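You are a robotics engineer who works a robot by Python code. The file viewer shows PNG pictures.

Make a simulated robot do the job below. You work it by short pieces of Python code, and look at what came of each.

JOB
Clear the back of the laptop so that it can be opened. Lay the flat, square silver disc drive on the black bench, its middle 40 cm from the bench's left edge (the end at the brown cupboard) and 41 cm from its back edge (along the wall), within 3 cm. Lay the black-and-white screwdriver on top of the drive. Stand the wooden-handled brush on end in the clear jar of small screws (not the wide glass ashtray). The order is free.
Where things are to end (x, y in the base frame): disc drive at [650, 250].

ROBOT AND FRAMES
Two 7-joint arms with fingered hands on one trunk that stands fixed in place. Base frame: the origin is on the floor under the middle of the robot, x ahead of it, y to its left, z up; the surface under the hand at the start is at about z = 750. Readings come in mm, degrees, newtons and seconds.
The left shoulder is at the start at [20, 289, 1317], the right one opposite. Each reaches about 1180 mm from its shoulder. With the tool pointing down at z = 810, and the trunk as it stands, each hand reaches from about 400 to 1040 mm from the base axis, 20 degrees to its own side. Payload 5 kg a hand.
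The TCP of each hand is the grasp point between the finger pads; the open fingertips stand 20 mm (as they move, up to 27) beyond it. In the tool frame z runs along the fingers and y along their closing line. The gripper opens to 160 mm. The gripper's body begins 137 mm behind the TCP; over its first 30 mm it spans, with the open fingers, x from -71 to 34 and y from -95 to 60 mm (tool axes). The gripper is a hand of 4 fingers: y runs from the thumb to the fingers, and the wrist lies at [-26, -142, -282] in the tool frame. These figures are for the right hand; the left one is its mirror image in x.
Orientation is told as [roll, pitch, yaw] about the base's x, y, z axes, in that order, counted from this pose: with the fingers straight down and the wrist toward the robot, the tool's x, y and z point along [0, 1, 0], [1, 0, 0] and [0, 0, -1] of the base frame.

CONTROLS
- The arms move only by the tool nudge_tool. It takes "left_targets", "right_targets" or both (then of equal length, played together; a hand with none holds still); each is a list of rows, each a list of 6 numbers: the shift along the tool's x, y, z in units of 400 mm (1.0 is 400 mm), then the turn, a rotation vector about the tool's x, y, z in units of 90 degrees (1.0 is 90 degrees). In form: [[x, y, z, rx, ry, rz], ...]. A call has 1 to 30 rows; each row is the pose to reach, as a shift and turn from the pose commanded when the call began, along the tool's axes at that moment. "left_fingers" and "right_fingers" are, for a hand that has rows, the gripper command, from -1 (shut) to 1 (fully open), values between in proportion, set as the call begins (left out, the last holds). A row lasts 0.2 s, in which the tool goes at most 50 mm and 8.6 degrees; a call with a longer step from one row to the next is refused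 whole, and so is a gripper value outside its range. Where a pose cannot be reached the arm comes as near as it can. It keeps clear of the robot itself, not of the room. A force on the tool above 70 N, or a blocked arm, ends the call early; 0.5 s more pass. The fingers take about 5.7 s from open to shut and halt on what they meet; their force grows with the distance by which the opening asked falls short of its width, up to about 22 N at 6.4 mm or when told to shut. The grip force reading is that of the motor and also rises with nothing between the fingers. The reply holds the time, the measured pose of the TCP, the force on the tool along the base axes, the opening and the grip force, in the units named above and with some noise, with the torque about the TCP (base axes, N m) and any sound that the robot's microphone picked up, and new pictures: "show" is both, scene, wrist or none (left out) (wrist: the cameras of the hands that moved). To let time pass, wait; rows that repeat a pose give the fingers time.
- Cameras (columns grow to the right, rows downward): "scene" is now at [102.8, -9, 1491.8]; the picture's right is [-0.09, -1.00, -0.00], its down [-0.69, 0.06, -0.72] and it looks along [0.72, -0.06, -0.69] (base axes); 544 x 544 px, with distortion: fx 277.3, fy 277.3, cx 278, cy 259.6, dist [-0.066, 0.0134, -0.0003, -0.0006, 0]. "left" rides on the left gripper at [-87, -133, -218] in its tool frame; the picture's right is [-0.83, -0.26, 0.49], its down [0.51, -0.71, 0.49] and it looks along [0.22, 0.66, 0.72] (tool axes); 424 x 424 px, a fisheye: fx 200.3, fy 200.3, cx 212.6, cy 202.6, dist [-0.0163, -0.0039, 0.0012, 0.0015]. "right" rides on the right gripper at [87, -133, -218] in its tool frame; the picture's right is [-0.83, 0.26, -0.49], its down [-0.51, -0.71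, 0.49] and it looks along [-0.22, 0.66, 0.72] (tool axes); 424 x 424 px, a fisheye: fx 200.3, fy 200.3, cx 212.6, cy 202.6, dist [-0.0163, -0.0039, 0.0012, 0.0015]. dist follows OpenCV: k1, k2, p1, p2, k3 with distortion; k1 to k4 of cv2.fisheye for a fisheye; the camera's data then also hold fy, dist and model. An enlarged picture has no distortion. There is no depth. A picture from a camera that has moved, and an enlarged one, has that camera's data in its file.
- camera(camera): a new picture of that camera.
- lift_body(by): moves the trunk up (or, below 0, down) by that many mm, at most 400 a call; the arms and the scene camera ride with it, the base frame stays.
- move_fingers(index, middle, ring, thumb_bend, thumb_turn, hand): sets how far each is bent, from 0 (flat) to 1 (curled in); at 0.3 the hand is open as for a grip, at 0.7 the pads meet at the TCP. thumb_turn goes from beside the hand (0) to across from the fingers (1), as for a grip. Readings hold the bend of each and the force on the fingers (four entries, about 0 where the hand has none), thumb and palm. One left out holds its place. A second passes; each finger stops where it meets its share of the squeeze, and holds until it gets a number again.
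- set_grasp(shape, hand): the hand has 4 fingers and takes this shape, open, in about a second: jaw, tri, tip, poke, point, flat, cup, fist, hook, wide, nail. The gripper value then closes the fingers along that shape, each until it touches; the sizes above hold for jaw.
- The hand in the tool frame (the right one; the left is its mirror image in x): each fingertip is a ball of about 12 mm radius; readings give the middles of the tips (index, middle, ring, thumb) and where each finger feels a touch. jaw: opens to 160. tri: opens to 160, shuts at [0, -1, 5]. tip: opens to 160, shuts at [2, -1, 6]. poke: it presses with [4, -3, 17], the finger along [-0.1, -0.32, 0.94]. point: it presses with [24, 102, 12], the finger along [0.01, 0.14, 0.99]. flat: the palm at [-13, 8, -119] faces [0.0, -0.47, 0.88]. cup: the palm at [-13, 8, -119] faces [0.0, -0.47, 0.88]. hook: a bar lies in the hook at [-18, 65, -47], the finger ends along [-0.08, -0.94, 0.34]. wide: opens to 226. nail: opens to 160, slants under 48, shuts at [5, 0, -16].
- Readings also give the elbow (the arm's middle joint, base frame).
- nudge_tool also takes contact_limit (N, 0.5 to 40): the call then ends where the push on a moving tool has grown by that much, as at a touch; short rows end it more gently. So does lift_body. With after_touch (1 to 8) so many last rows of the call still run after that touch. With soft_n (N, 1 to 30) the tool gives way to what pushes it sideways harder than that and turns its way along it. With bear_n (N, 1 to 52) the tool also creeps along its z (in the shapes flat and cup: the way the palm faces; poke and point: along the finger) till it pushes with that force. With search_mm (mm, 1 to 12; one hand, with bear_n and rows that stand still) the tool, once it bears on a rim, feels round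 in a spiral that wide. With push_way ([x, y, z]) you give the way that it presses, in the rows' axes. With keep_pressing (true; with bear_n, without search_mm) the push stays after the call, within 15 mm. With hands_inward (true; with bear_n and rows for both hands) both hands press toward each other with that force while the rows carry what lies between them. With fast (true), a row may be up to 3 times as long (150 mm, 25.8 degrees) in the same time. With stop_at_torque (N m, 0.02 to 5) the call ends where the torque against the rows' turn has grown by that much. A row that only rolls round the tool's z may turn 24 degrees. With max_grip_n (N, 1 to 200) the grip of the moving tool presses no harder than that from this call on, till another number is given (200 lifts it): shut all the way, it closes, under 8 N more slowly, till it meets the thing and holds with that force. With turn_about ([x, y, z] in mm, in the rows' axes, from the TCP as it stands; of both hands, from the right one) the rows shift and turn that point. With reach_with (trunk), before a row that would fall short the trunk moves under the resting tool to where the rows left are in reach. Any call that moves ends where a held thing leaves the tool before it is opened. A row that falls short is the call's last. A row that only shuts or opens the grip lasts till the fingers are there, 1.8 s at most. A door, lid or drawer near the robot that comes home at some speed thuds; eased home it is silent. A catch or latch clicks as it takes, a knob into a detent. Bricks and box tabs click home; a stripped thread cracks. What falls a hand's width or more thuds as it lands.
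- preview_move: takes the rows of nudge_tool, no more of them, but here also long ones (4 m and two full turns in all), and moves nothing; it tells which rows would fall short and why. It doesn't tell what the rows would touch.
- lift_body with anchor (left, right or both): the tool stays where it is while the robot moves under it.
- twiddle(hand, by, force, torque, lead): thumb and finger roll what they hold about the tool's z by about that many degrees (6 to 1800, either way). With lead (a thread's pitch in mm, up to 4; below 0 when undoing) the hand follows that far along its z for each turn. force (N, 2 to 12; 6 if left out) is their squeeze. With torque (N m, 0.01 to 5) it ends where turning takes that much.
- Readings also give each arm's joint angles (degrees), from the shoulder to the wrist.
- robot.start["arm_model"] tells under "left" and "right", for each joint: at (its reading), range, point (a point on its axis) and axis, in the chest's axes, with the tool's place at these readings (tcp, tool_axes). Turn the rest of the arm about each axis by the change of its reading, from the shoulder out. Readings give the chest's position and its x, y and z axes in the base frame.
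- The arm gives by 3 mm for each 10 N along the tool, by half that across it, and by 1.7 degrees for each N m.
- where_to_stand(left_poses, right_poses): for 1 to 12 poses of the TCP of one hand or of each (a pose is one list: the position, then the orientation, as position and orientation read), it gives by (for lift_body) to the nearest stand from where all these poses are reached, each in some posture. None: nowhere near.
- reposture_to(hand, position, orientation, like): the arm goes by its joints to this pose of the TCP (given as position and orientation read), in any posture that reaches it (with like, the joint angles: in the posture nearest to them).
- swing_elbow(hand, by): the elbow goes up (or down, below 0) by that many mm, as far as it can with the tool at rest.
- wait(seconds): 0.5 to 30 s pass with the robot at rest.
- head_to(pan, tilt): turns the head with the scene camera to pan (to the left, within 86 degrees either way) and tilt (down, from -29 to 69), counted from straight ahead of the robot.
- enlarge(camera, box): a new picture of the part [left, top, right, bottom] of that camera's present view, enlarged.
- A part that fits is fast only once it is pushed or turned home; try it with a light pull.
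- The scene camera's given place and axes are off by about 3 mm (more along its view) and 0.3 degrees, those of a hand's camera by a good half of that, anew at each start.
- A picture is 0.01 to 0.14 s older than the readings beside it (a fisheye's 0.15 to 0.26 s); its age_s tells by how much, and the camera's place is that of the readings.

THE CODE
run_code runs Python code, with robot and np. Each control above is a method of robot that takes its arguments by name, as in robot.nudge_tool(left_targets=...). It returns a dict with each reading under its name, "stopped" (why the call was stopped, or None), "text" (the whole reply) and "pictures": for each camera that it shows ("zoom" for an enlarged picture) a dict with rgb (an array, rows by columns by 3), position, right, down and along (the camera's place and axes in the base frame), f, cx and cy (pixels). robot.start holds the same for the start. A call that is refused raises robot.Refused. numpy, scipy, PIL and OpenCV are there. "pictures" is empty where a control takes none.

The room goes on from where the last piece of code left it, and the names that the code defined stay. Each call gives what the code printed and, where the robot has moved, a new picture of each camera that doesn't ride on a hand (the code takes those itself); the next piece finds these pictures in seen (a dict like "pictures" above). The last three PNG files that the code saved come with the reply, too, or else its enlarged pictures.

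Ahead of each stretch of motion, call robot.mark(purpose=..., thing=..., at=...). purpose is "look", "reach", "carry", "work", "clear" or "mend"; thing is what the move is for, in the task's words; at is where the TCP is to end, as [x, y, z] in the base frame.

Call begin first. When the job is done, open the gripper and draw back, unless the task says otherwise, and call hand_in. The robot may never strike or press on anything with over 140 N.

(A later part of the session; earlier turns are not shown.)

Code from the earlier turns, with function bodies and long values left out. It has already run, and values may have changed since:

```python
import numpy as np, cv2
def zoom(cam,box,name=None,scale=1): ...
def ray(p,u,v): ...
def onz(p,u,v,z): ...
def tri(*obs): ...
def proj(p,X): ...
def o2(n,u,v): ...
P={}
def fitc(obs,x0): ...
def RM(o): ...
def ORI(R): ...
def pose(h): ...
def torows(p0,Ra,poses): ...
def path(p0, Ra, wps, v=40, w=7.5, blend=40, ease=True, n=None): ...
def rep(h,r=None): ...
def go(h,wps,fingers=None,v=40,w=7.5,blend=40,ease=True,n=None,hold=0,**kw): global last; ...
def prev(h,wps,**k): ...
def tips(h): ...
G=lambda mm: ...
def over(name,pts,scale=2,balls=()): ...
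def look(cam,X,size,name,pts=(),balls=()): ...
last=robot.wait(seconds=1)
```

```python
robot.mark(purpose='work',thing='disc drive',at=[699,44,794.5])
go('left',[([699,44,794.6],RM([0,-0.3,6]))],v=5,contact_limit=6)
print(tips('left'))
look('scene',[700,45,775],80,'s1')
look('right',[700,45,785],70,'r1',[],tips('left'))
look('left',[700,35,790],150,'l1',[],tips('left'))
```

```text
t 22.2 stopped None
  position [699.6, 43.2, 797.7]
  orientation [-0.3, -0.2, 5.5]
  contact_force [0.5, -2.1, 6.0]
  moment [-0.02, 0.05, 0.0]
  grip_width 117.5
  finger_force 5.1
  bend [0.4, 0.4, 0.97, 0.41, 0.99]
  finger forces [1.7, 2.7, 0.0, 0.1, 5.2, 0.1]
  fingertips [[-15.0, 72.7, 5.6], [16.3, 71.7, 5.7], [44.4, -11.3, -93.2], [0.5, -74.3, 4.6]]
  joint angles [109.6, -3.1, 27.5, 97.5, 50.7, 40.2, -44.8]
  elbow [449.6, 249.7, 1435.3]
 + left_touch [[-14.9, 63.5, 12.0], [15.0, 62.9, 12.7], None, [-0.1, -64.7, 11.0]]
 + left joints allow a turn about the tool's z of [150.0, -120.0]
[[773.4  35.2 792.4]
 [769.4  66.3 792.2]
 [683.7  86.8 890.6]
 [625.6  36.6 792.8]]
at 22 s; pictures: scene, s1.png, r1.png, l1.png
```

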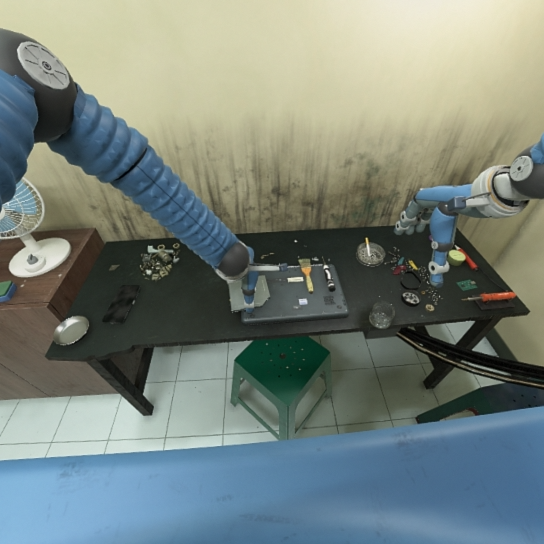

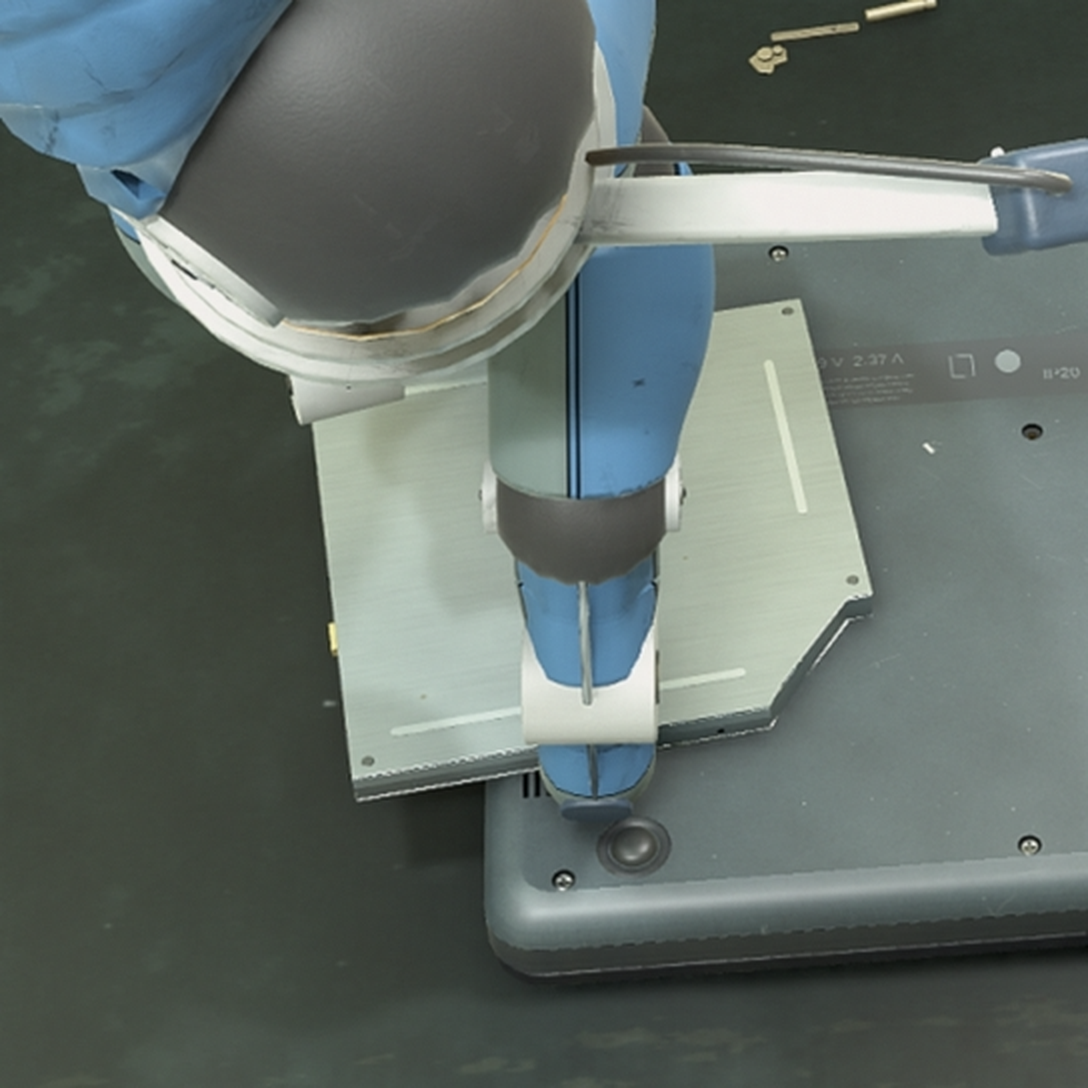

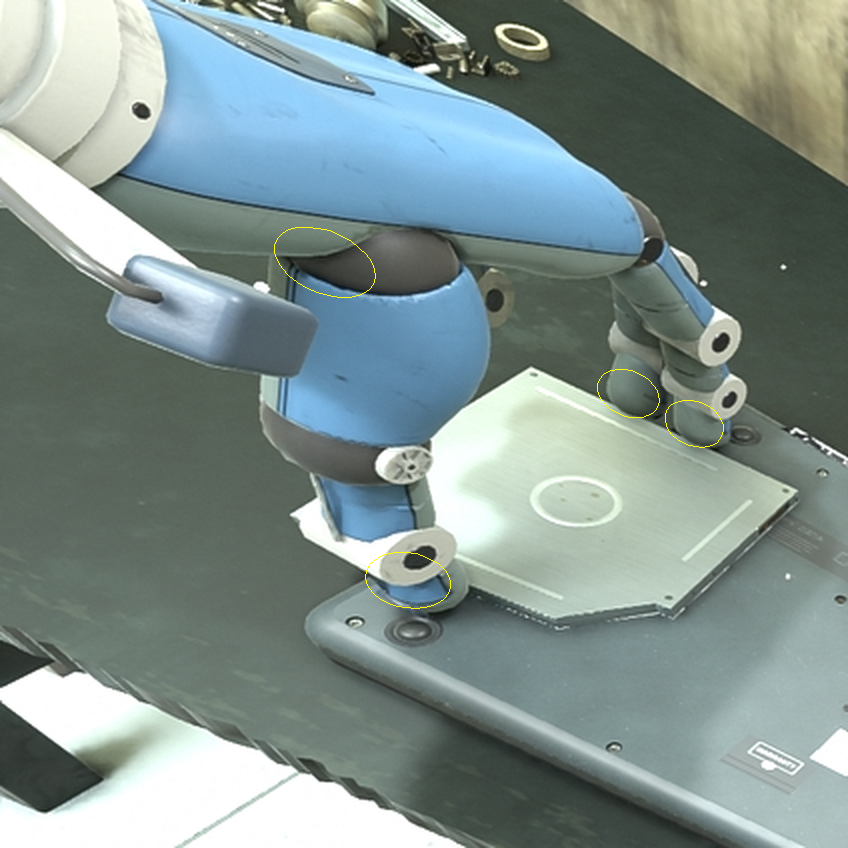

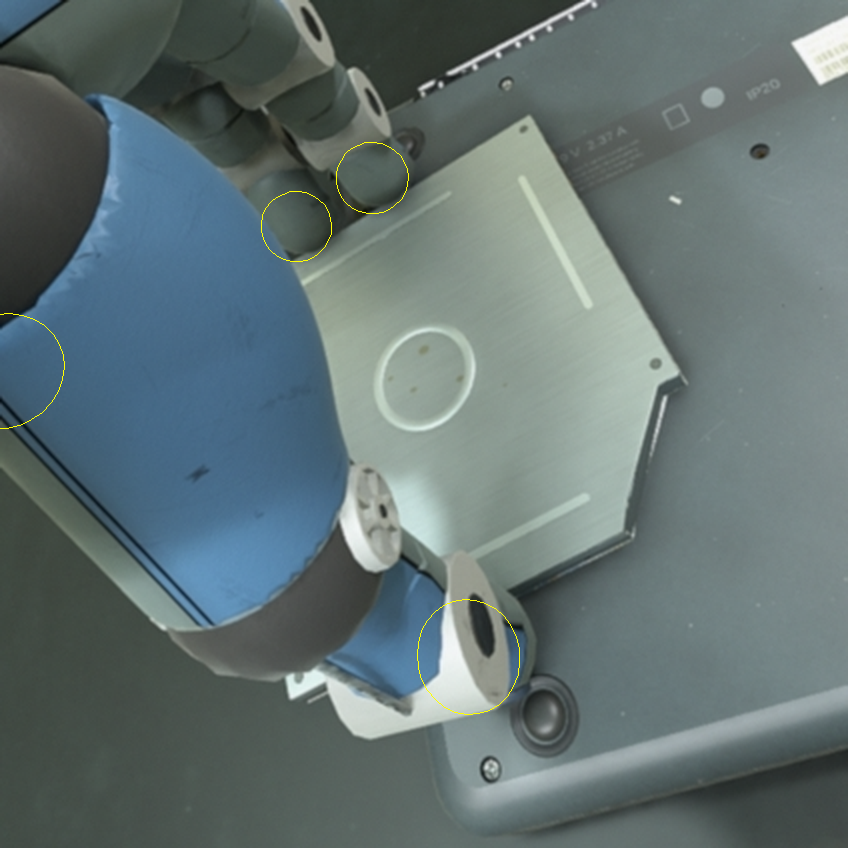

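```python
a=tri(o2('s1',787,311),o2('r1',785,490),o2('l1',524,128));b=tri(o2('s1',368,762),o2('l1',298,678));c=tri(o2('s1',852,580),o2('r1',668,597),o2('l1',656,363))
print(a,b,c,(a[0]+b[0])/2,np.degrees(np.arctan2(*(a[0]-c[0])[[1,0]])))
print('laptop screw',tri(o2('s1',563,881),o2('r1',354,623),o2('l1',490,769)))
print(last['chest position'],last['text'])
```

```text
(array([769.7, -16. , 783.4]), [2.3, 1.4, 1.5]) (array([634.6,  88.7, 782.4]), [1.4, 1.4]) (array([679.4, -27. , 782.6]), [1.8, 1.6, 0.9]) [702.15  36.35 782.9 ] 6.945332873494904
laptop screw (array([604.6,  44.7, 773.8]), [2.0, 1.4, 0.7])
[8.5, -3.1, 1316.6] t: 22.2
left_position: [699.6, 43.2, 797.7]
left_orientation: [-0.3, -0.2, 5.5]
left_contact_force: [0.5, -2.1, 6.0]
left_moment: [-0.02, 0.05, 0.0]
left_grip_width: 117.5
left_finger_force: 5.1
left_shape: tri
left_bend: [0.4, 0.4, 0.97, 0.41, 0.99]
left_finger forces: [1.7, 2.7, 0.0, 0.1, 5.2, 0.1]
left_fingertips: [[-15.0, 72.7, 5.6], [16.3, 71.7, 5.7], [44.4, -11.3, -93.2], [0.5, -74.3, 4.6]]
left_touch: [[-14.9, 63.5, 12.0], [15.0, 62.9, 12.7], -, [-0.1, -64.7, 11.0]]
left_joint angles: [109.6, -3.1, 27.5, 97.5, 50.7, 40.2, -44.8]
left_elbow: [449.6, 249.7, 1435.3]
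right_position: [568.4, -395.1, 1047.1]
right_orientation: [0.1, 0.2, -0.1]
right_contact_force: [-0.2, 0.9, 0.0]
right_moment: [0.01, 0.02, 0.0]
right_grip_width: 159.7
right_finger_force: 0.1
right_shape: jaw
right_bend: [0.3, 0.3, 0.3, 0.3, 0.97]
right_finger forces: [0.0, 0.1, 0.1, 0.0, 0.1, 0.0]
right_fingertips: [[11.3, 90.6, 5.8], [-19.2, 92.5, 6.5], [-47.3, 92.8, 0.3], [0.9, -93.3, 3.1]]
right_joint angles: [156.9, 15.4, -12.6, 131.4, -15.2, 13.4, -4.7]
right_elbow: [219.5, -416.5, 1696.1]
left joints allow a turn about the tool's z of: [150.0, -120.0]
trunk travel left (down, up): [-319.0, 371.0]
chest position: [8.5, -3.1, 1316.6]
chest axes: [[1.0, 0.0, -0.0069], [0.0, 1.0, 0.0023], [0.0069, -0.0023, 1.0]]
head pan, tilt: [-4.9, 43.2]
at 22 s; pictures: none, as the robot has not moved
```

```python
def rel(h,dv,n=3,fingers=None,hold=0,**kw):
    p,R=pose(h);return go(h,[(p+np.array(dv),R)],n=n,fingers=fingers,hold=hold,**kw)
rel('left',[-1,9,0],n=3,contact_limit=6)
last=robot.nudge_tool(left_targets=[[0,0,0,0,0,0]],left_fingers=G(140));rep('left');print(tips('left'))
look('scene',[700,45,775],80,'s1')
look('right',[700,45,785],70,'r1',[],tips('left'))
look('left',[700,45,790],150,'l1',[],tips('left'))
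```

```text
t 23.3 stopped None
  position [698.2, 50.9, 797.3]
  orientation [-0.3, -0.2, 5.6]
  contact_force [0.3, -2.8, 5.5]
  moment [0.02, 0.04, 0.02]
  grip_width 117.5
  finger_force 5.0
  bend [0.4, 0.4, 0.97, 0.41, 0.99]
  finger forces [2.0, 2.8, 0.0, 0.0, 4.9, 0.0]
  fingertips [[-15.0, 72.7, 5.6], [16.3, 71.7, 5.7], [44.4, -11.3, -93.2], [0.5, -74.3, 4.6]]
  joint angles [109.6, -1.9, 27.5, 98.3, 49.6, 40.4, -44.6]
  elbow [451.9, 256.0, 1438.6]
 + left_touch [[-15.3, 64.0, 12.3], [14.6, 62.8, 12.0], None, [-0.7, -64.2, 10.9]]
 + left joints allow a turn about the tool's z of [150.0, -120.0]
t 25.6 stopped None
  position [698.7, 51.2, 798.5]
  orientation [-0.3, -0.3, 5.6]
  contact_force [-0.9, 0.3, -0.3]
  moment [0.02, -0.01, 0.02]
  grip_width 137.5
  finger_force 0.1
  bend [0.35, 0.35, 0.95, 0.36, 0.98]
  finger forces [0.0, 0.1, 0.0, 0.0, 0.0, 0.0]
  fingertips [[-15.4, 82.7, 5.7], [14.9, 82.5, 6.1], [45.4, -10.9, -87.6], [0.1, -83.9, 3.7]]
  joint angles [109.8, -2.0, 27.5, 98.3, 49.9, 40.4, -44.8]
  elbow [447.1, 256.6, 1438.3]
 + left_mean force [-0.01, 0.05, 1.14]
 + right_mean force [0.03, 0.14, 0.07]
 + left joints allow a turn about the tool's z of [150.0, -120.0]
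[[782.5  43.9 793.3]
 [779.4  74.1 792.8]
 [682.9  95.7 885.8]
 [615.2  43.1 794.4]]
at 26 s; pictures: scene, s1.png, r1.png, l1.png
```

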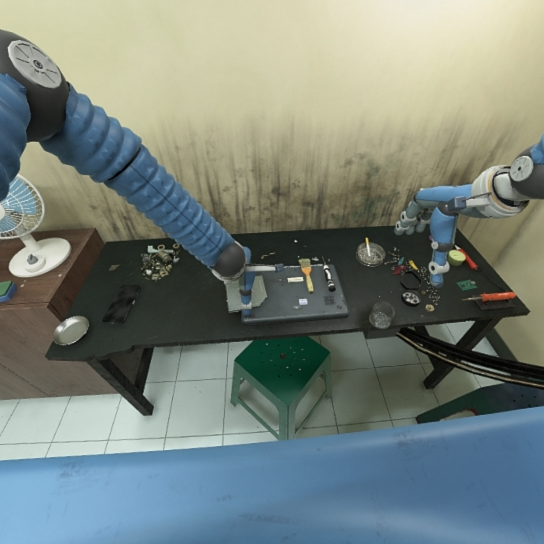

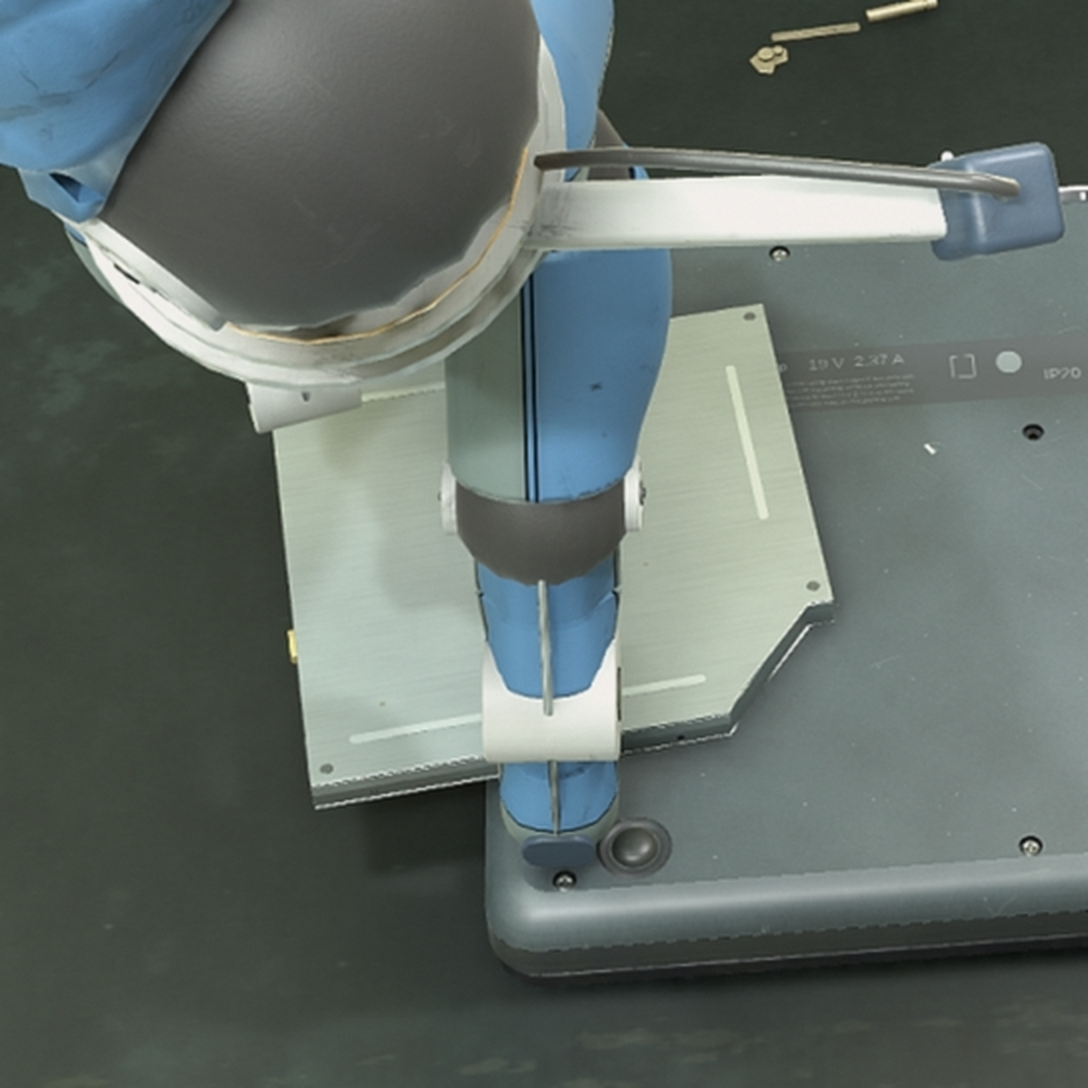

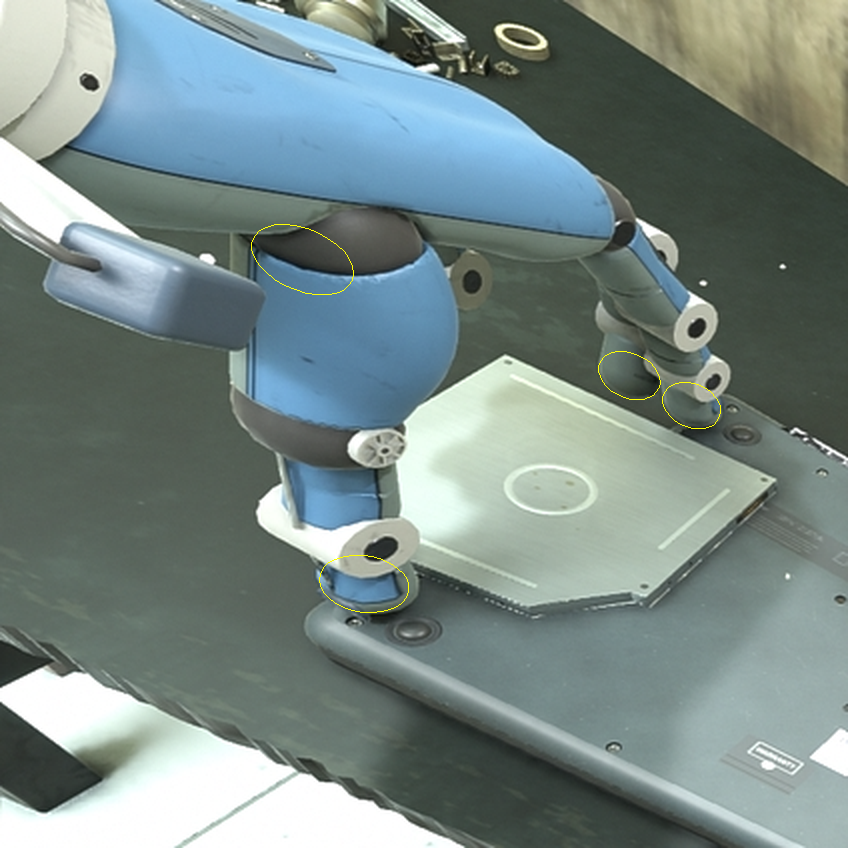

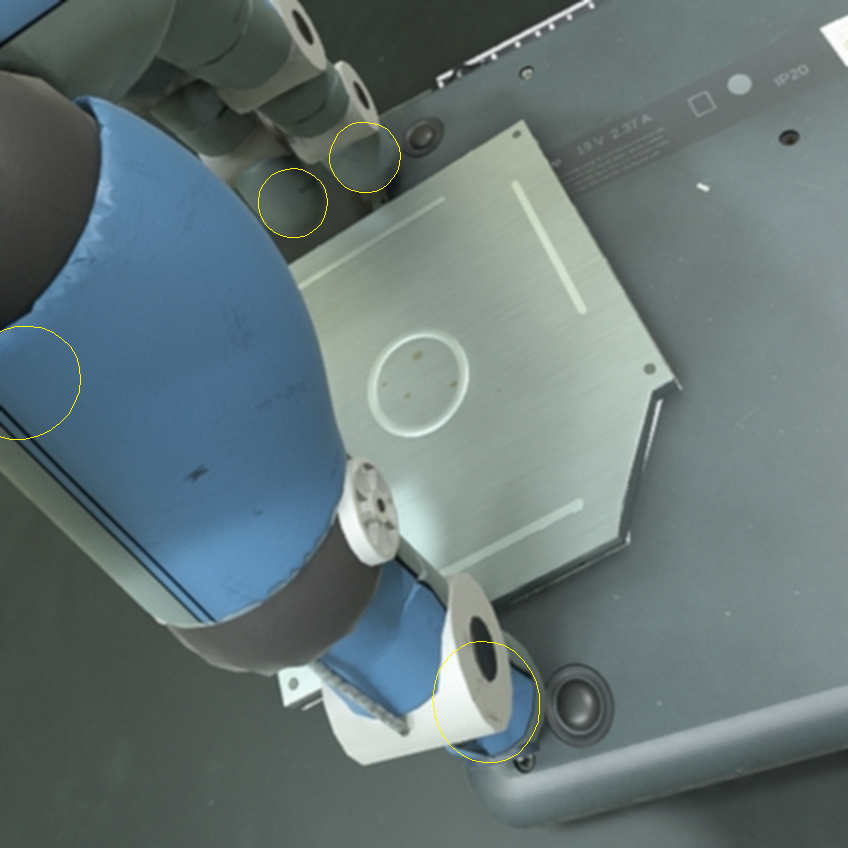

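```python
robot.mark(purpose='reach',thing='disc drive',at=[696,80,786])
R=RM([0,-0.6,5.8])
go('left',[([696.5,80.5,797],R),([696.5,80.5,785.5],R)],v=4.5,blend=7,contact_limit=3.5);print(tips('left'))
if last['stopped'] is None:
    last=robot.nudge_tool(left_targets=[[0,0,0,0,0,0]]*3,left_fingers=-1,max_grip_n=20);rep('left');print(tips('left'))
look('right',[700,55,785],70,'r1',[],tips('left'))
look('left',[700,55,790],150,'l1',[],tips('left'))
```

```text
t 28.7 stopped None
  position [695.0, 82.3, 782.3]
  orientation [0.2, -0.4, 6.0]
  contact_force [0.4, 0.4, 0.4]
  moment [-0.06, 0.03, -0.02]
  grip_width 137.6
  finger_force 0.1
  bend [0.35, 0.35, 0.95, 0.36, 0.98]
  finger forces [0.0, 0.0, 0.0, 0.0, 0.1, 0.0]
  fingertips [[-15.4, 82.7, 5.7], [14.9, 82.5, 6.1], [45.4, -10.9, -87.6], [0.1, -83.9, 3.7]]
  joint angles [108.6, 0.0, 25.9, 99.3, 46.3, 40.8, -43.0]
  elbow [455.0, 274.9, 1430.1]
 + left joints allow a turn about the tool's z of [150.0, -130.0]
[[778.9  75.7 777.1]
 [775.5 105.8 776.8]
 [678.8 125.9 870. ]
 [611.6  73.6 778. ]]
t 30.7 stopped None
  position [694.9, 80.4, 781.6]
  orientation [0.2, -0.4, 6.0]
  contact_force [0.1, -0.4, 0.3]
  moment [-0.01, 0.0, -0.02]
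  grip_width 121.6
  finger_force 20.4
  bend [0.4, 0.4, 1.0, 0.4, 0.99]
  finger forces [10.6, 9.0, 0.0, 0.0, 20.0, 0.0]
  fingertips [[-15.6, 73.1, 5.9], [15.4, 73.2, 5.9], [44.5, -7.6, -102.3], [0.4, -74.5, 5.6]]
  joint angles [108.6, -0.1, 25.9, 99.2, 46.4, 40.8, -43.0]
  elbow [455.0, 275.1, 1429.1]
 + left_mean force [-0.3, -0.18, 0.15]
 + left_touch [[-14.9, 64.3, 5.8], [15.1, 64.3, 5.9], None, [0.3, -63.7, 3.7]]
 + right_mean force [-0.22, -0.04, 0.12]
 + left joints allow a turn about the tool's z of [150.0, -130.0]
[[769.3  72.6 776.2]
 [766.1 103.4 776.3]
 [682.  123.4 884. ]
 [620.8  73.  775.5]]
at 31 s; pictures: scene, r1.png, l1.png
```

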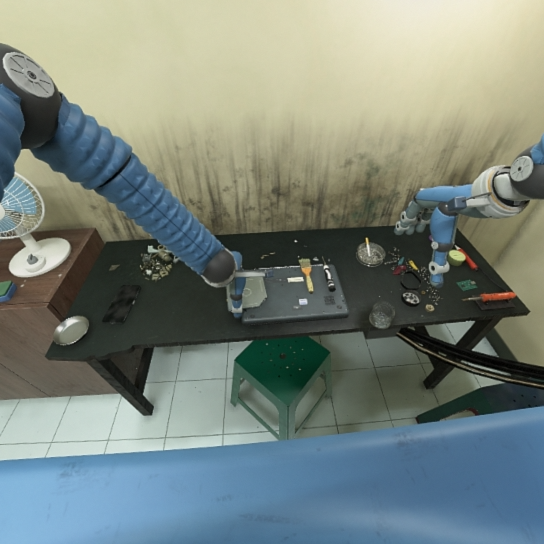

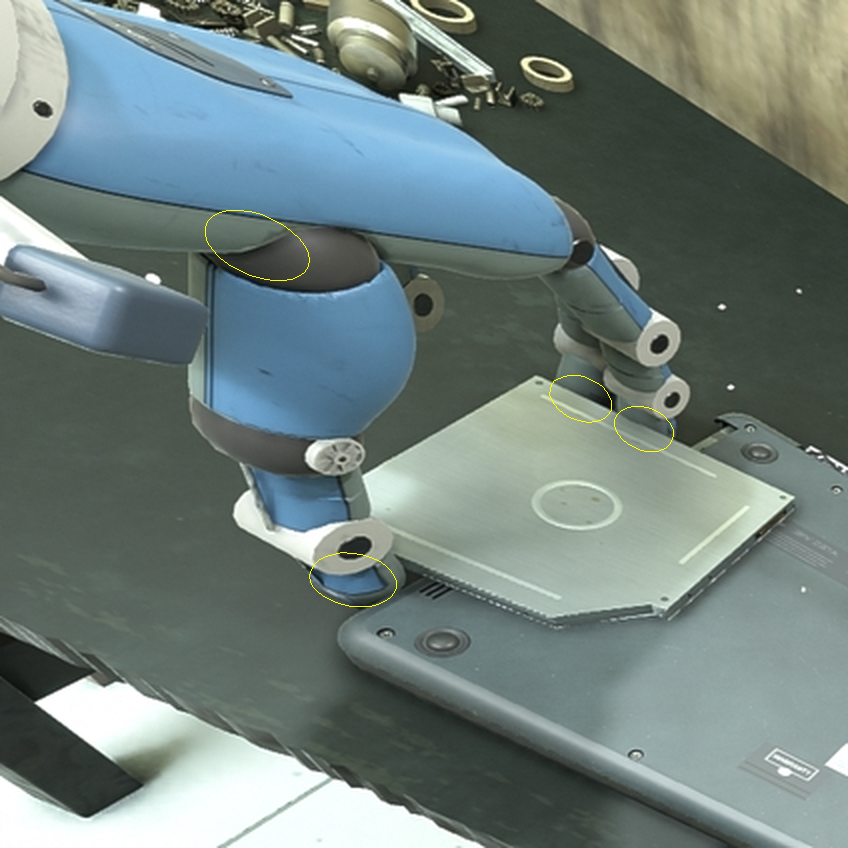

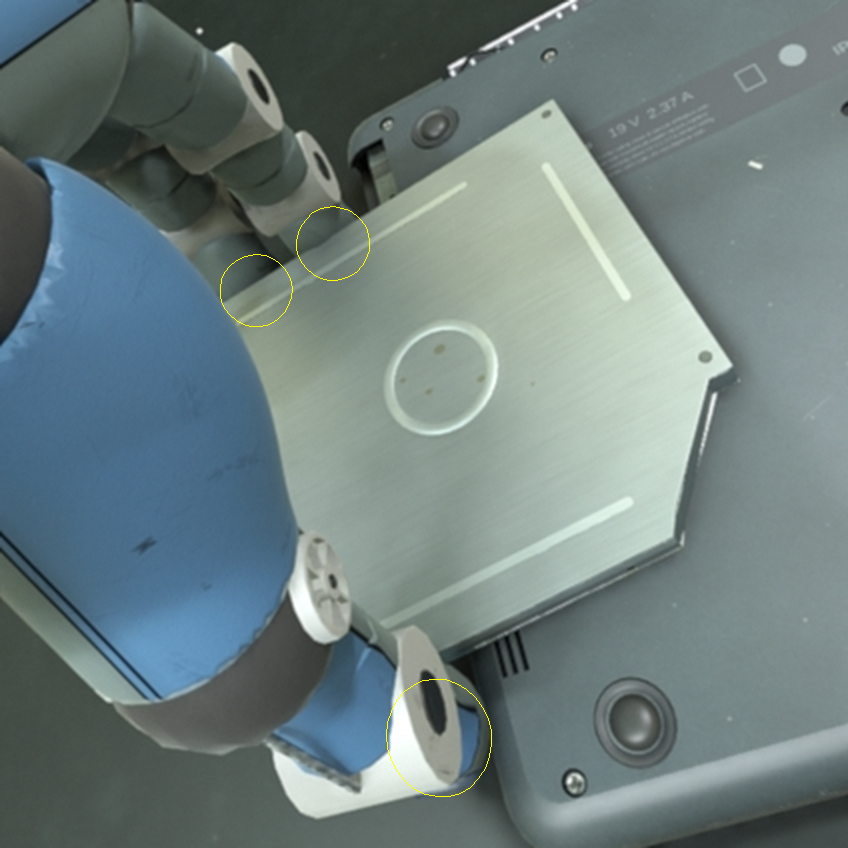

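```python
robot.mark(purpose='carry',thing='disc drive',at=[650,285,770])
p,R=pose('left')
go('left',[(p+[0,2,24],R),([655,265,804],RM([3,-0.4,0.5])),([650,285,785],RM([6,-0.4,0]))],v=17,blend=18);print(tips('left'))
look('scene',[650,250,775],90,'s1')
look('left',[650,250,785],160,'l1',[],tips('left'))
```

```text
t 34.4 stopped None
  position [649.3, 286.5, 785.5]
  orientation [5.9, -0.4, 0.2]
  contact_force [0.0, 0.2, -1.0]
  moment [0.06, 0.01, 0.04]
  grip_width 121.5
  finger_force 19.9
  bend [0.4, 0.4, 1.0, 0.4, 0.99]
  finger forces [10.3, 8.8, 0.0, 0.1, 19.0, 0.1]
  fingertips [[-15.6, 73.1, 5.9], [15.6, 72.1, 6.3], [45.2, -6.3, -103.2], [-1.2, -74.8, 4.7]]
  joint angles [113.1, 18.9, 15.8, 112.3, 23.5, 40.8, -44.4]
  elbow [424.0, 422.7, 1452.5]
 + left_touch [[-14.3, 64.1, 5.7], [16.2, 62.9, 7.0], None, [0.9, -63.7, 3.9]]
 + left joints allow a turn about the tool's z of [210.0, -340.0]
[[722.5 271.8 778.5]
 [721.4 302.9 781.3]
 [642.1 320.8 892.8]
 [574.5 285.5 780.2]]
at 34 s; pictures: scene, s1.png, l1.png
```

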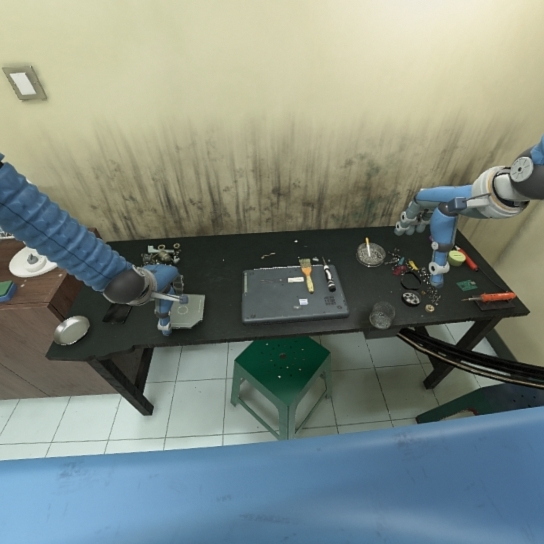

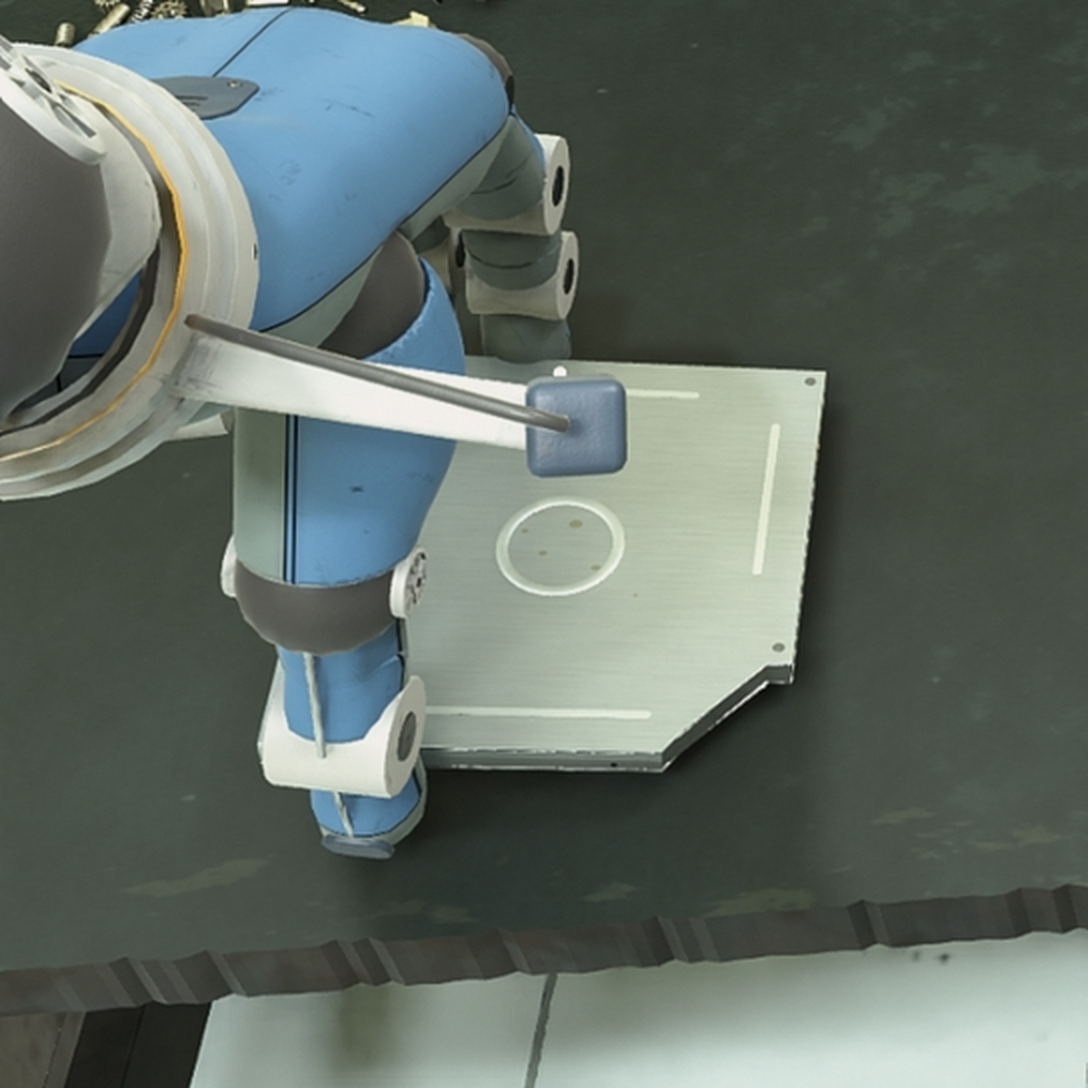

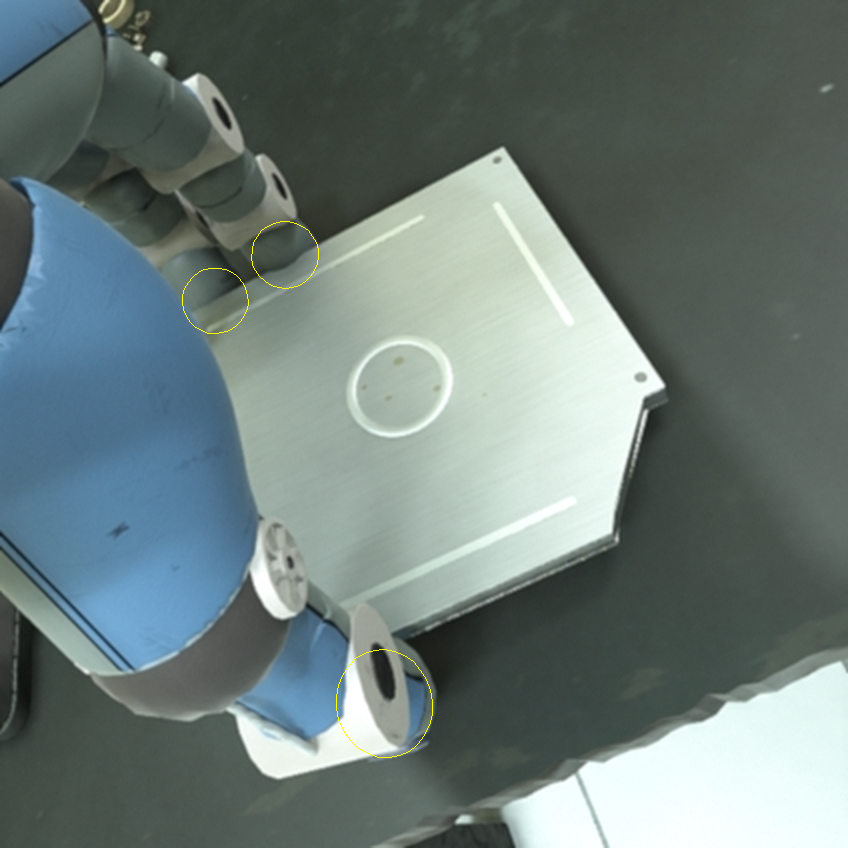

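```python
print(tri(o2('s1',810,381),o2('l1',497,160)),tri(o2('s1',779,647),o2('l1',640,377)),tri(o2('s1',561,546),o2('l1',400,387)))
go('left',[([650.5,285,764],RM([7,-0.4,0]))],v=3.5,contact_limit=3.5);print(tips('left'))
look('scene',[650,250,760],90,'s1')
look('left',[650,250,765],160,'l1',[],tips('left'))
```

```text
(array([711.4, 192.4, 765.8]), [1.7, 1.7]) (array([627.2, 192.9, 754.3]), [0.6, 0.6]) (array([667.7, 259.2, 751.5]), [0.7, 0.7])
t 36.3 stopped stopped in row 7 (left hand): the force on the tool changed by as much as was asked; the commanded pose now lies on the row's line, as far along as the tool got
  position [650.8, 284.0, 770.5]
  orientation [6.4, -0.7, -0.3]
  contact_force [0.0, 0.8, -0.5]
  moment [-0.14, 0.05, 0.01]
  grip_width 121.3
  finger_force 20.5
  bend [0.4, 0.4, 1.0, 0.4, 0.99]
  finger forces [10.8, 9.0, 0.0, 0.0, 19.7, 0.0]
  fingertips [[-15.6, 73.1, 5.9], [15.8, 72.8, 6.9], [45.2, -6.3, -103.2], [0.6, -74.9, 4.8]]
  joint angles [111.0, 18.5, 16.1, 111.0, 22.3, 41.6, -43.8]
  elbow [431.0, 423.3, 1440.9]
 + left_touch [[-15.7, 62.8, 5.8], [16.4, 63.3, 6.6], None, [0.2, -63.5, 4.2]]
 + left joints allow a turn about the tool's z of [210.0, -340.0]
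 + stopped in row 7 (left hand) the force on the tool changed by as much as was asked; the commanded pose now lies on the row's line, as far along as the tool got
[[723.9 268.8 763.8]
 [723.7 300.1 766.3]
 [643.4 317.5 878. ]
 [576.  285.5 764.9]]
at 36 s; pictures: scene, s1.png, l1.png
```

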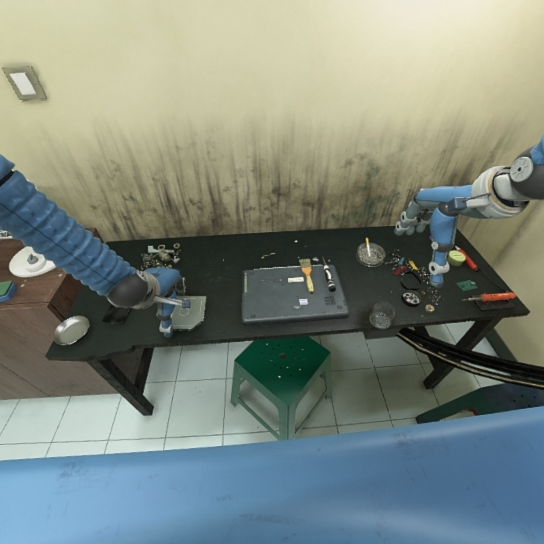

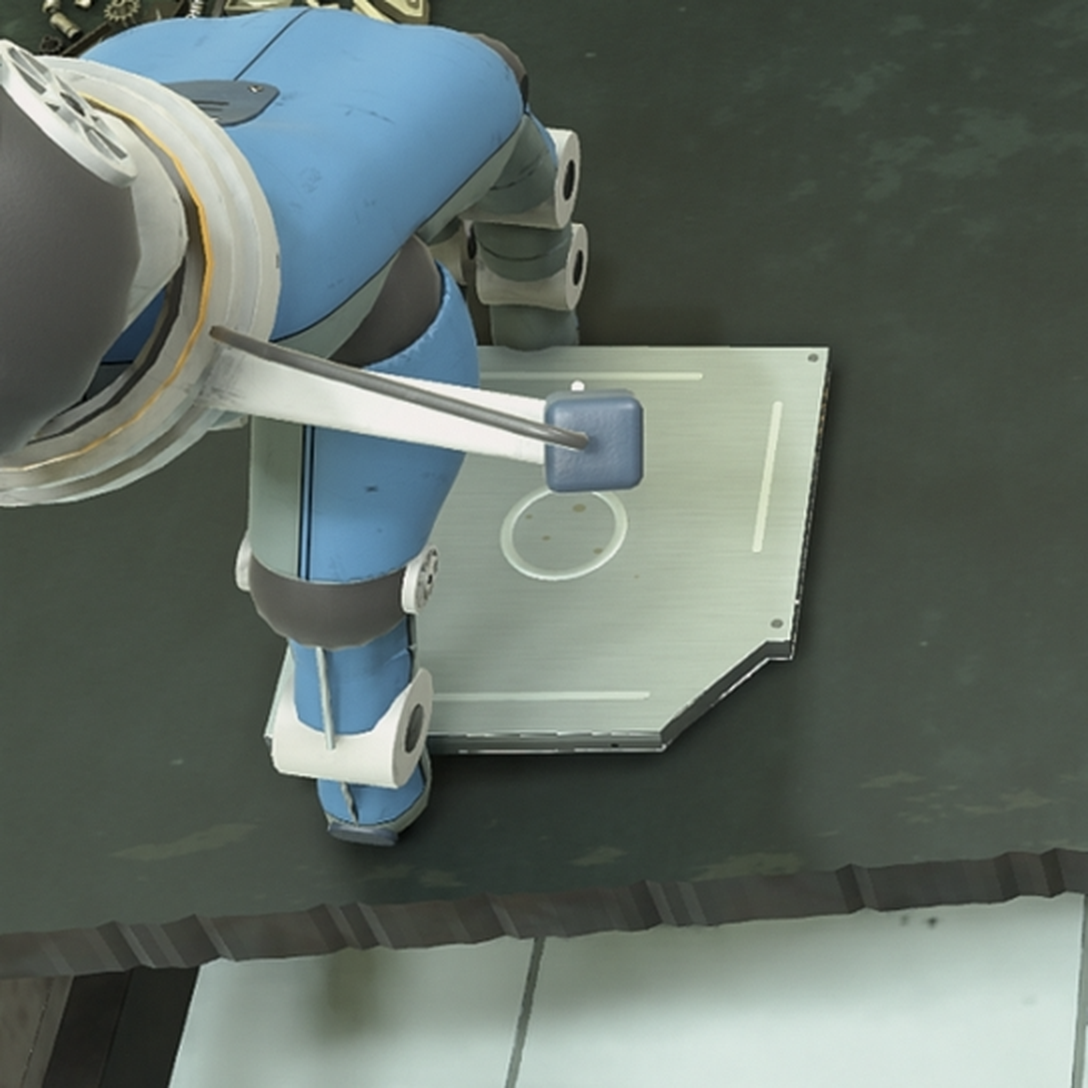

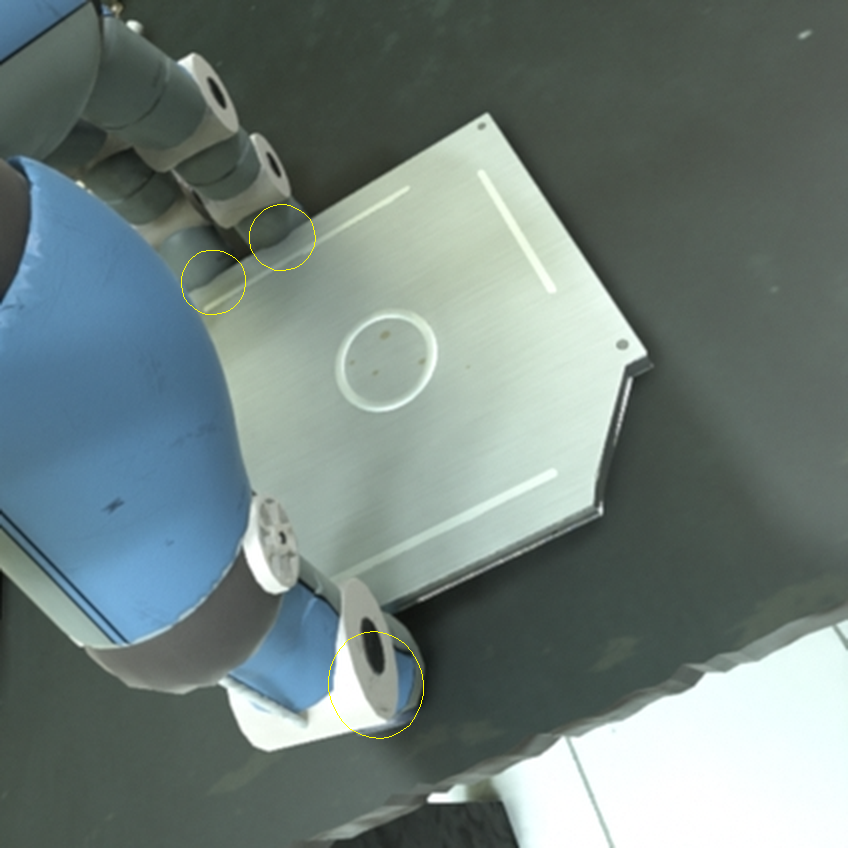

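```python
robot.mark(purpose='clear',thing='disc drive',at=[650,284,770])
last=robot.nudge_tool(left_targets=[[0,0,0,0,0,0]],left_fingers=G(142));rep('left');print(tips('left'))
look('scene',[650,250,760],90,'s1')
look('left',[650,250,765],160,'l1',[],tips('left'))
def Rjar(head,pitch):
    z=np.array([np.cos(np.radians(head))*np.cos(np.radians(pitch)),np.sin(np.radians(head))*np.cos(np.radians(pitch)),-np.sin(np.radians(pitch))])
    y=np.array([np.sin(np.radians(head)),-np.cos(np.radians(head)),0]);return np.c_[np.cross(y,z),y,z]
prev('right',[([738,-239,850],RM([0,0,90])),([738,-239,795],RM([0,0,90])),([738,-239,850],RM([0,0,90])),([650,250,850],RM([0,0,90])),([640,250,778],RM([0,0,90])),([640,250,850],RM([0,0,90])),([720,-170,850],RM([0,0,90])),([720,-170,780],RM([0,0,90])),([720,-170,900],RM([0,0,90])),([575,-350,960],Rjar(90,12)),([575,-350,875],Rjar(90,12))])
print(robot.where_to_stand(left_poses=[[738,-239,795,0,0,-90],[738,-239,850,0,0,-90],[640,250,778,0,0,-60]])['text'])
```

```text
t 37.6 stopped None
  position [651.4, 284.6, 771.0]
  orientation [6.9, -0.7, -0.2]
  contact_force [-0.1, 0.5, -0.4]
  moment [-0.02, 0.01, 0.0]
  grip_width 140.6
  finger_force 0.0
  bend [0.35, 0.34, 0.96, 0.35, 0.98]
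  finger forces [0.1, 0.0, 0.0, 0.0, 0.0, 0.0]
  fingertips [[-15.0, 83.5, 6.6], [14.9, 83.0, 7.1], [44.9, -11.8, -88.4], [-0.2, -85.6, 4.8]]
  joint angles [111.1, 18.0, 15.9, 110.9, 22.8, 41.8, -44.0]
  elbow [429.4, 416.6, 1442.3]
 + left_mean force [-0.31, -0.15, 0.05]
 + right_mean force [0.26, 0.1, 0.04]
 + left joints allow a turn about the tool's z of [210.0, -340.0]
[[734.9 270.2 763.7]
 [734.5 300.  766.8]
 [638.6 318.6 864. ]
 [565.9 285.3 765.2]]
every row is in reach
right fingertips at the last pose, as now bent (base frame): [[665.0, -342.0, 887.0], [666.0, -348.0, 857.0], [667.0, -359.0, 830.0], [481.0, -347.0, 876.0]]
by: None
at 38 s; pictures: scene, s1.png, l1.png
```

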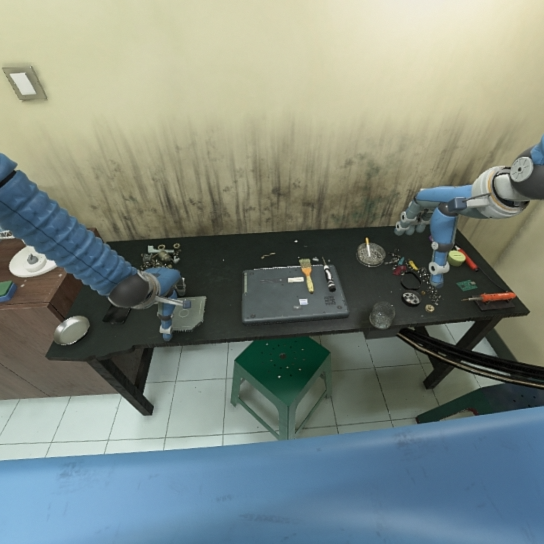

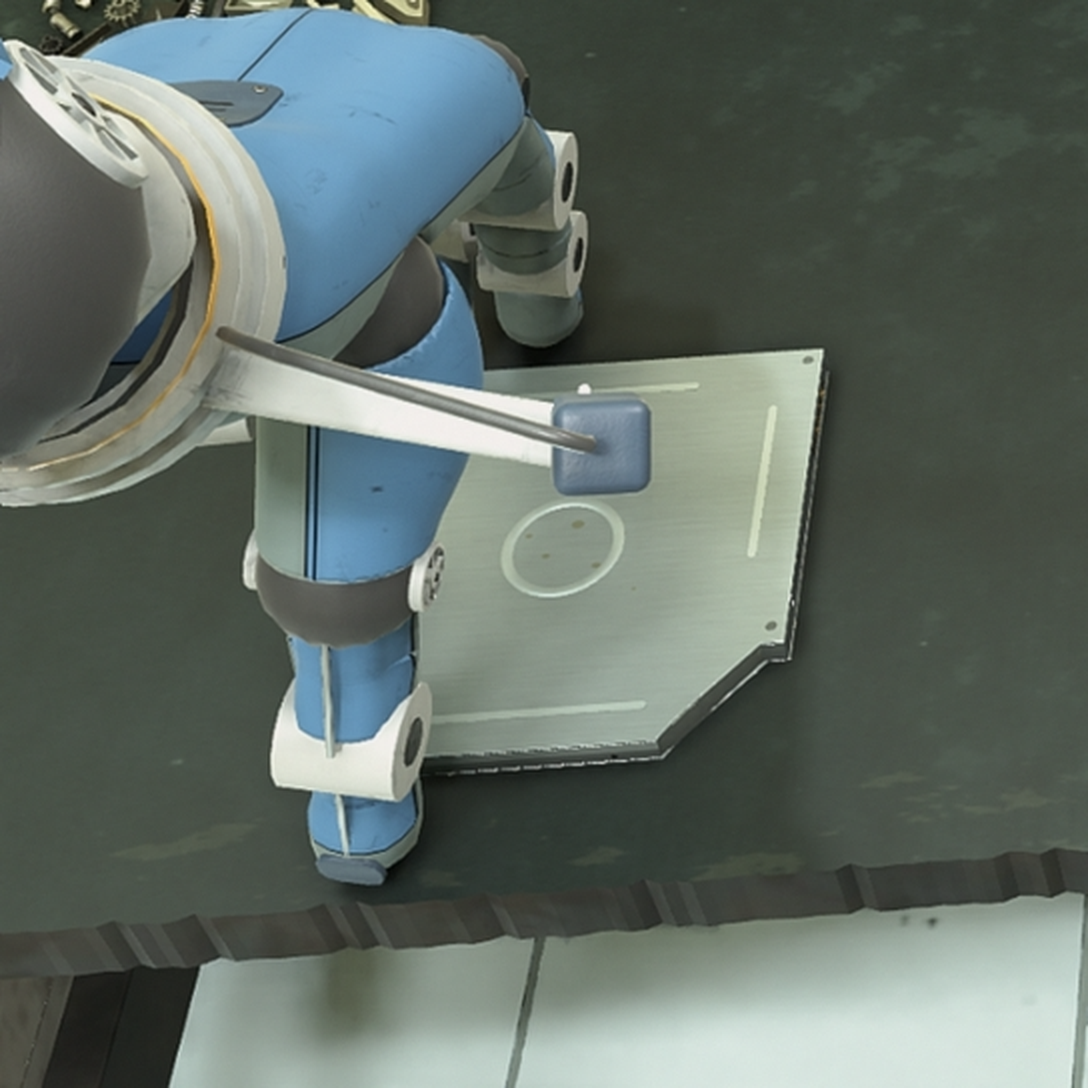

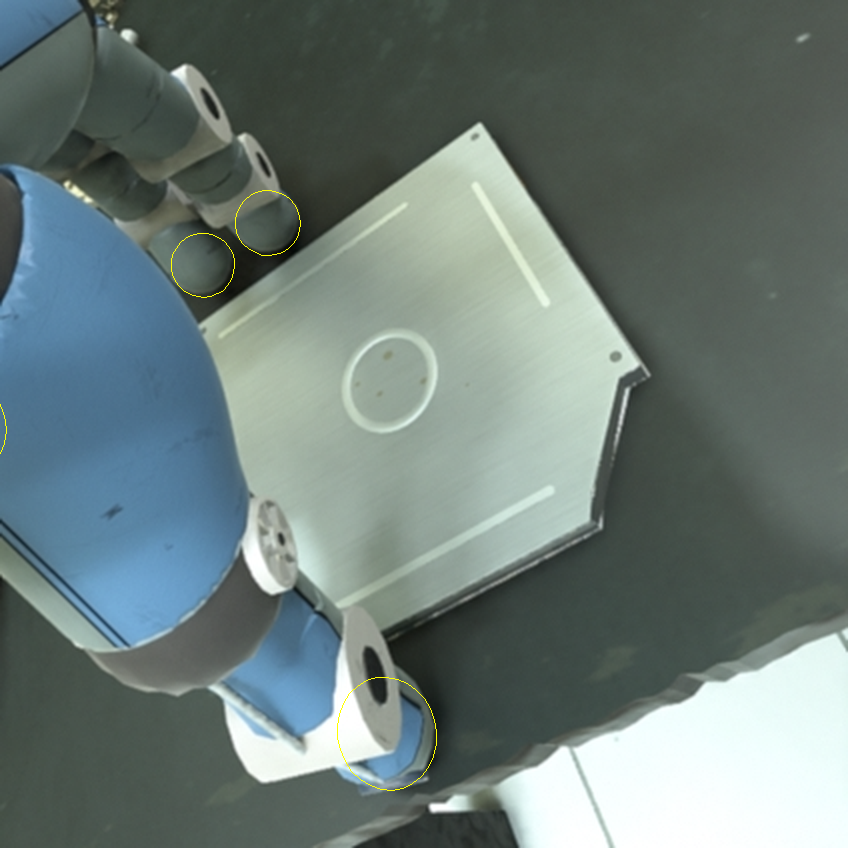

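```python
print(onz(*o2('s1',808,359),758.5),onz(*o2('l1',475,137),758.5),onz(*o2('s1',771,625),758.5),onz(*o2('l1',615,356),758.5))
def go2(wl,wr,n,fl=None,fr=None,blend=50,**kw):
    global last
    a={}
    for h,w,f in (('left',wl,fl),('right',wr,fr)):
        p0,Ra=pose(h);a[h+'_targets']=torows(p0,Ra,path(p0,Ra,w,blend=blend,n=n))
        if f is not None:a[h+'_fingers']=float(f)
    last=robot.nudge_tool(**a,**kw);rep('left');rep('right')
robot.mark(purpose='reach',thing='screwdriver',at=[738,-239,795])
last=robot.set_grasp(shape='tri',hand='right')
R=RM([0,0,90])
go2([([650,286,850],RM([5,0,0])),([640,520,960],RM([0,0,0]))],[([738,-239,890],R),([738,-239,826],R)],n=19,fr=G(42))
print(tips('right'))
look('scene',[740,-220,790],90,'s1',list(P.values()))
look('right',[750,-210,790],130,'r1',list(P.values()),tips('right'))
look('scene',[650,250,760],90,'s2',[[650,250,759]])
```

```text
[709.70949098 190.45126446 758.5       ] [714.06015303 191.40863878 758.5       ] [618.9965287  190.55097887 758.5       ] [622.7821445  191.92674105 758.5       ]
t 43.6 stopped None
  position [640.5, 521.3, 958.7]
  orientation [0.0, 0.1, -0.1]
  contact_force [0.3, -0.5, 0.2]
  moment [-0.02, 0.0, -0.01]
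  grip_width 140.8
  finger_force 0.1
  bend [0.35, 0.34, 0.95, 0.35, 0.98]
  finger forces [0.0, 0.1, 0.0, 0.0, 0.1, 0.1]
  fingertips [[-15.0, 83.5, 6.6], [14.9, 83.0, 7.1], [44.8, -10.9, -87.2], [-0.2, -85.6, 4.8]]
  joint angles [145.0, 39.0, -8.9, 111.9, 16.0, 8.5, -55.7]
  elbow [244.5, 576.0, 1583.0]
 + left joints allow a turn about the tool's z of [180.0, -360.0]
 + right joints allow a turn about the tool's z of [120.0, -40.0]
t 43.6 stopped None
  position [737.4, -237.7, 828.8]
  orientation [0.0, -0.2, 90.0]
  contact_force [-0.2, -0.4, 0.7]
  moment [-0.01, -0.05, -0.01]
  grip_width 42.0
  finger_force 0.1
  bend [0.59, 0.6, 0.95, 0.59, 1.0]
  finger forces [0.0, 0.0, 0.0, 0.0, 0.0, 0.0]
  fingertips [[15.0, 33.2, 5.9], [-15.3, 33.0, 6.1], [-45.0, -11.2, -86.9], [0.0, -34.4, 4.6]]
  joint angles [90.4, 33.7, 57.9, 63.6, -31.0, -52.2, -88.8]
  elbow [408.5, -514.6, 1302.4]
 + left joints allow a turn about the tool's z of [180.0, -360.0]
 + right joints allow a turn about the tool's z of [120.0, -40.0]
[[ 722.4 -204.5  823. ]
 [ 752.7 -204.7  822.8]
 [ 782.4 -249.2  915.7]
 [ 737.4 -272.1  824.1]]
at 44 s; pictures: scene, s1.png, r1.png, s2.png
```

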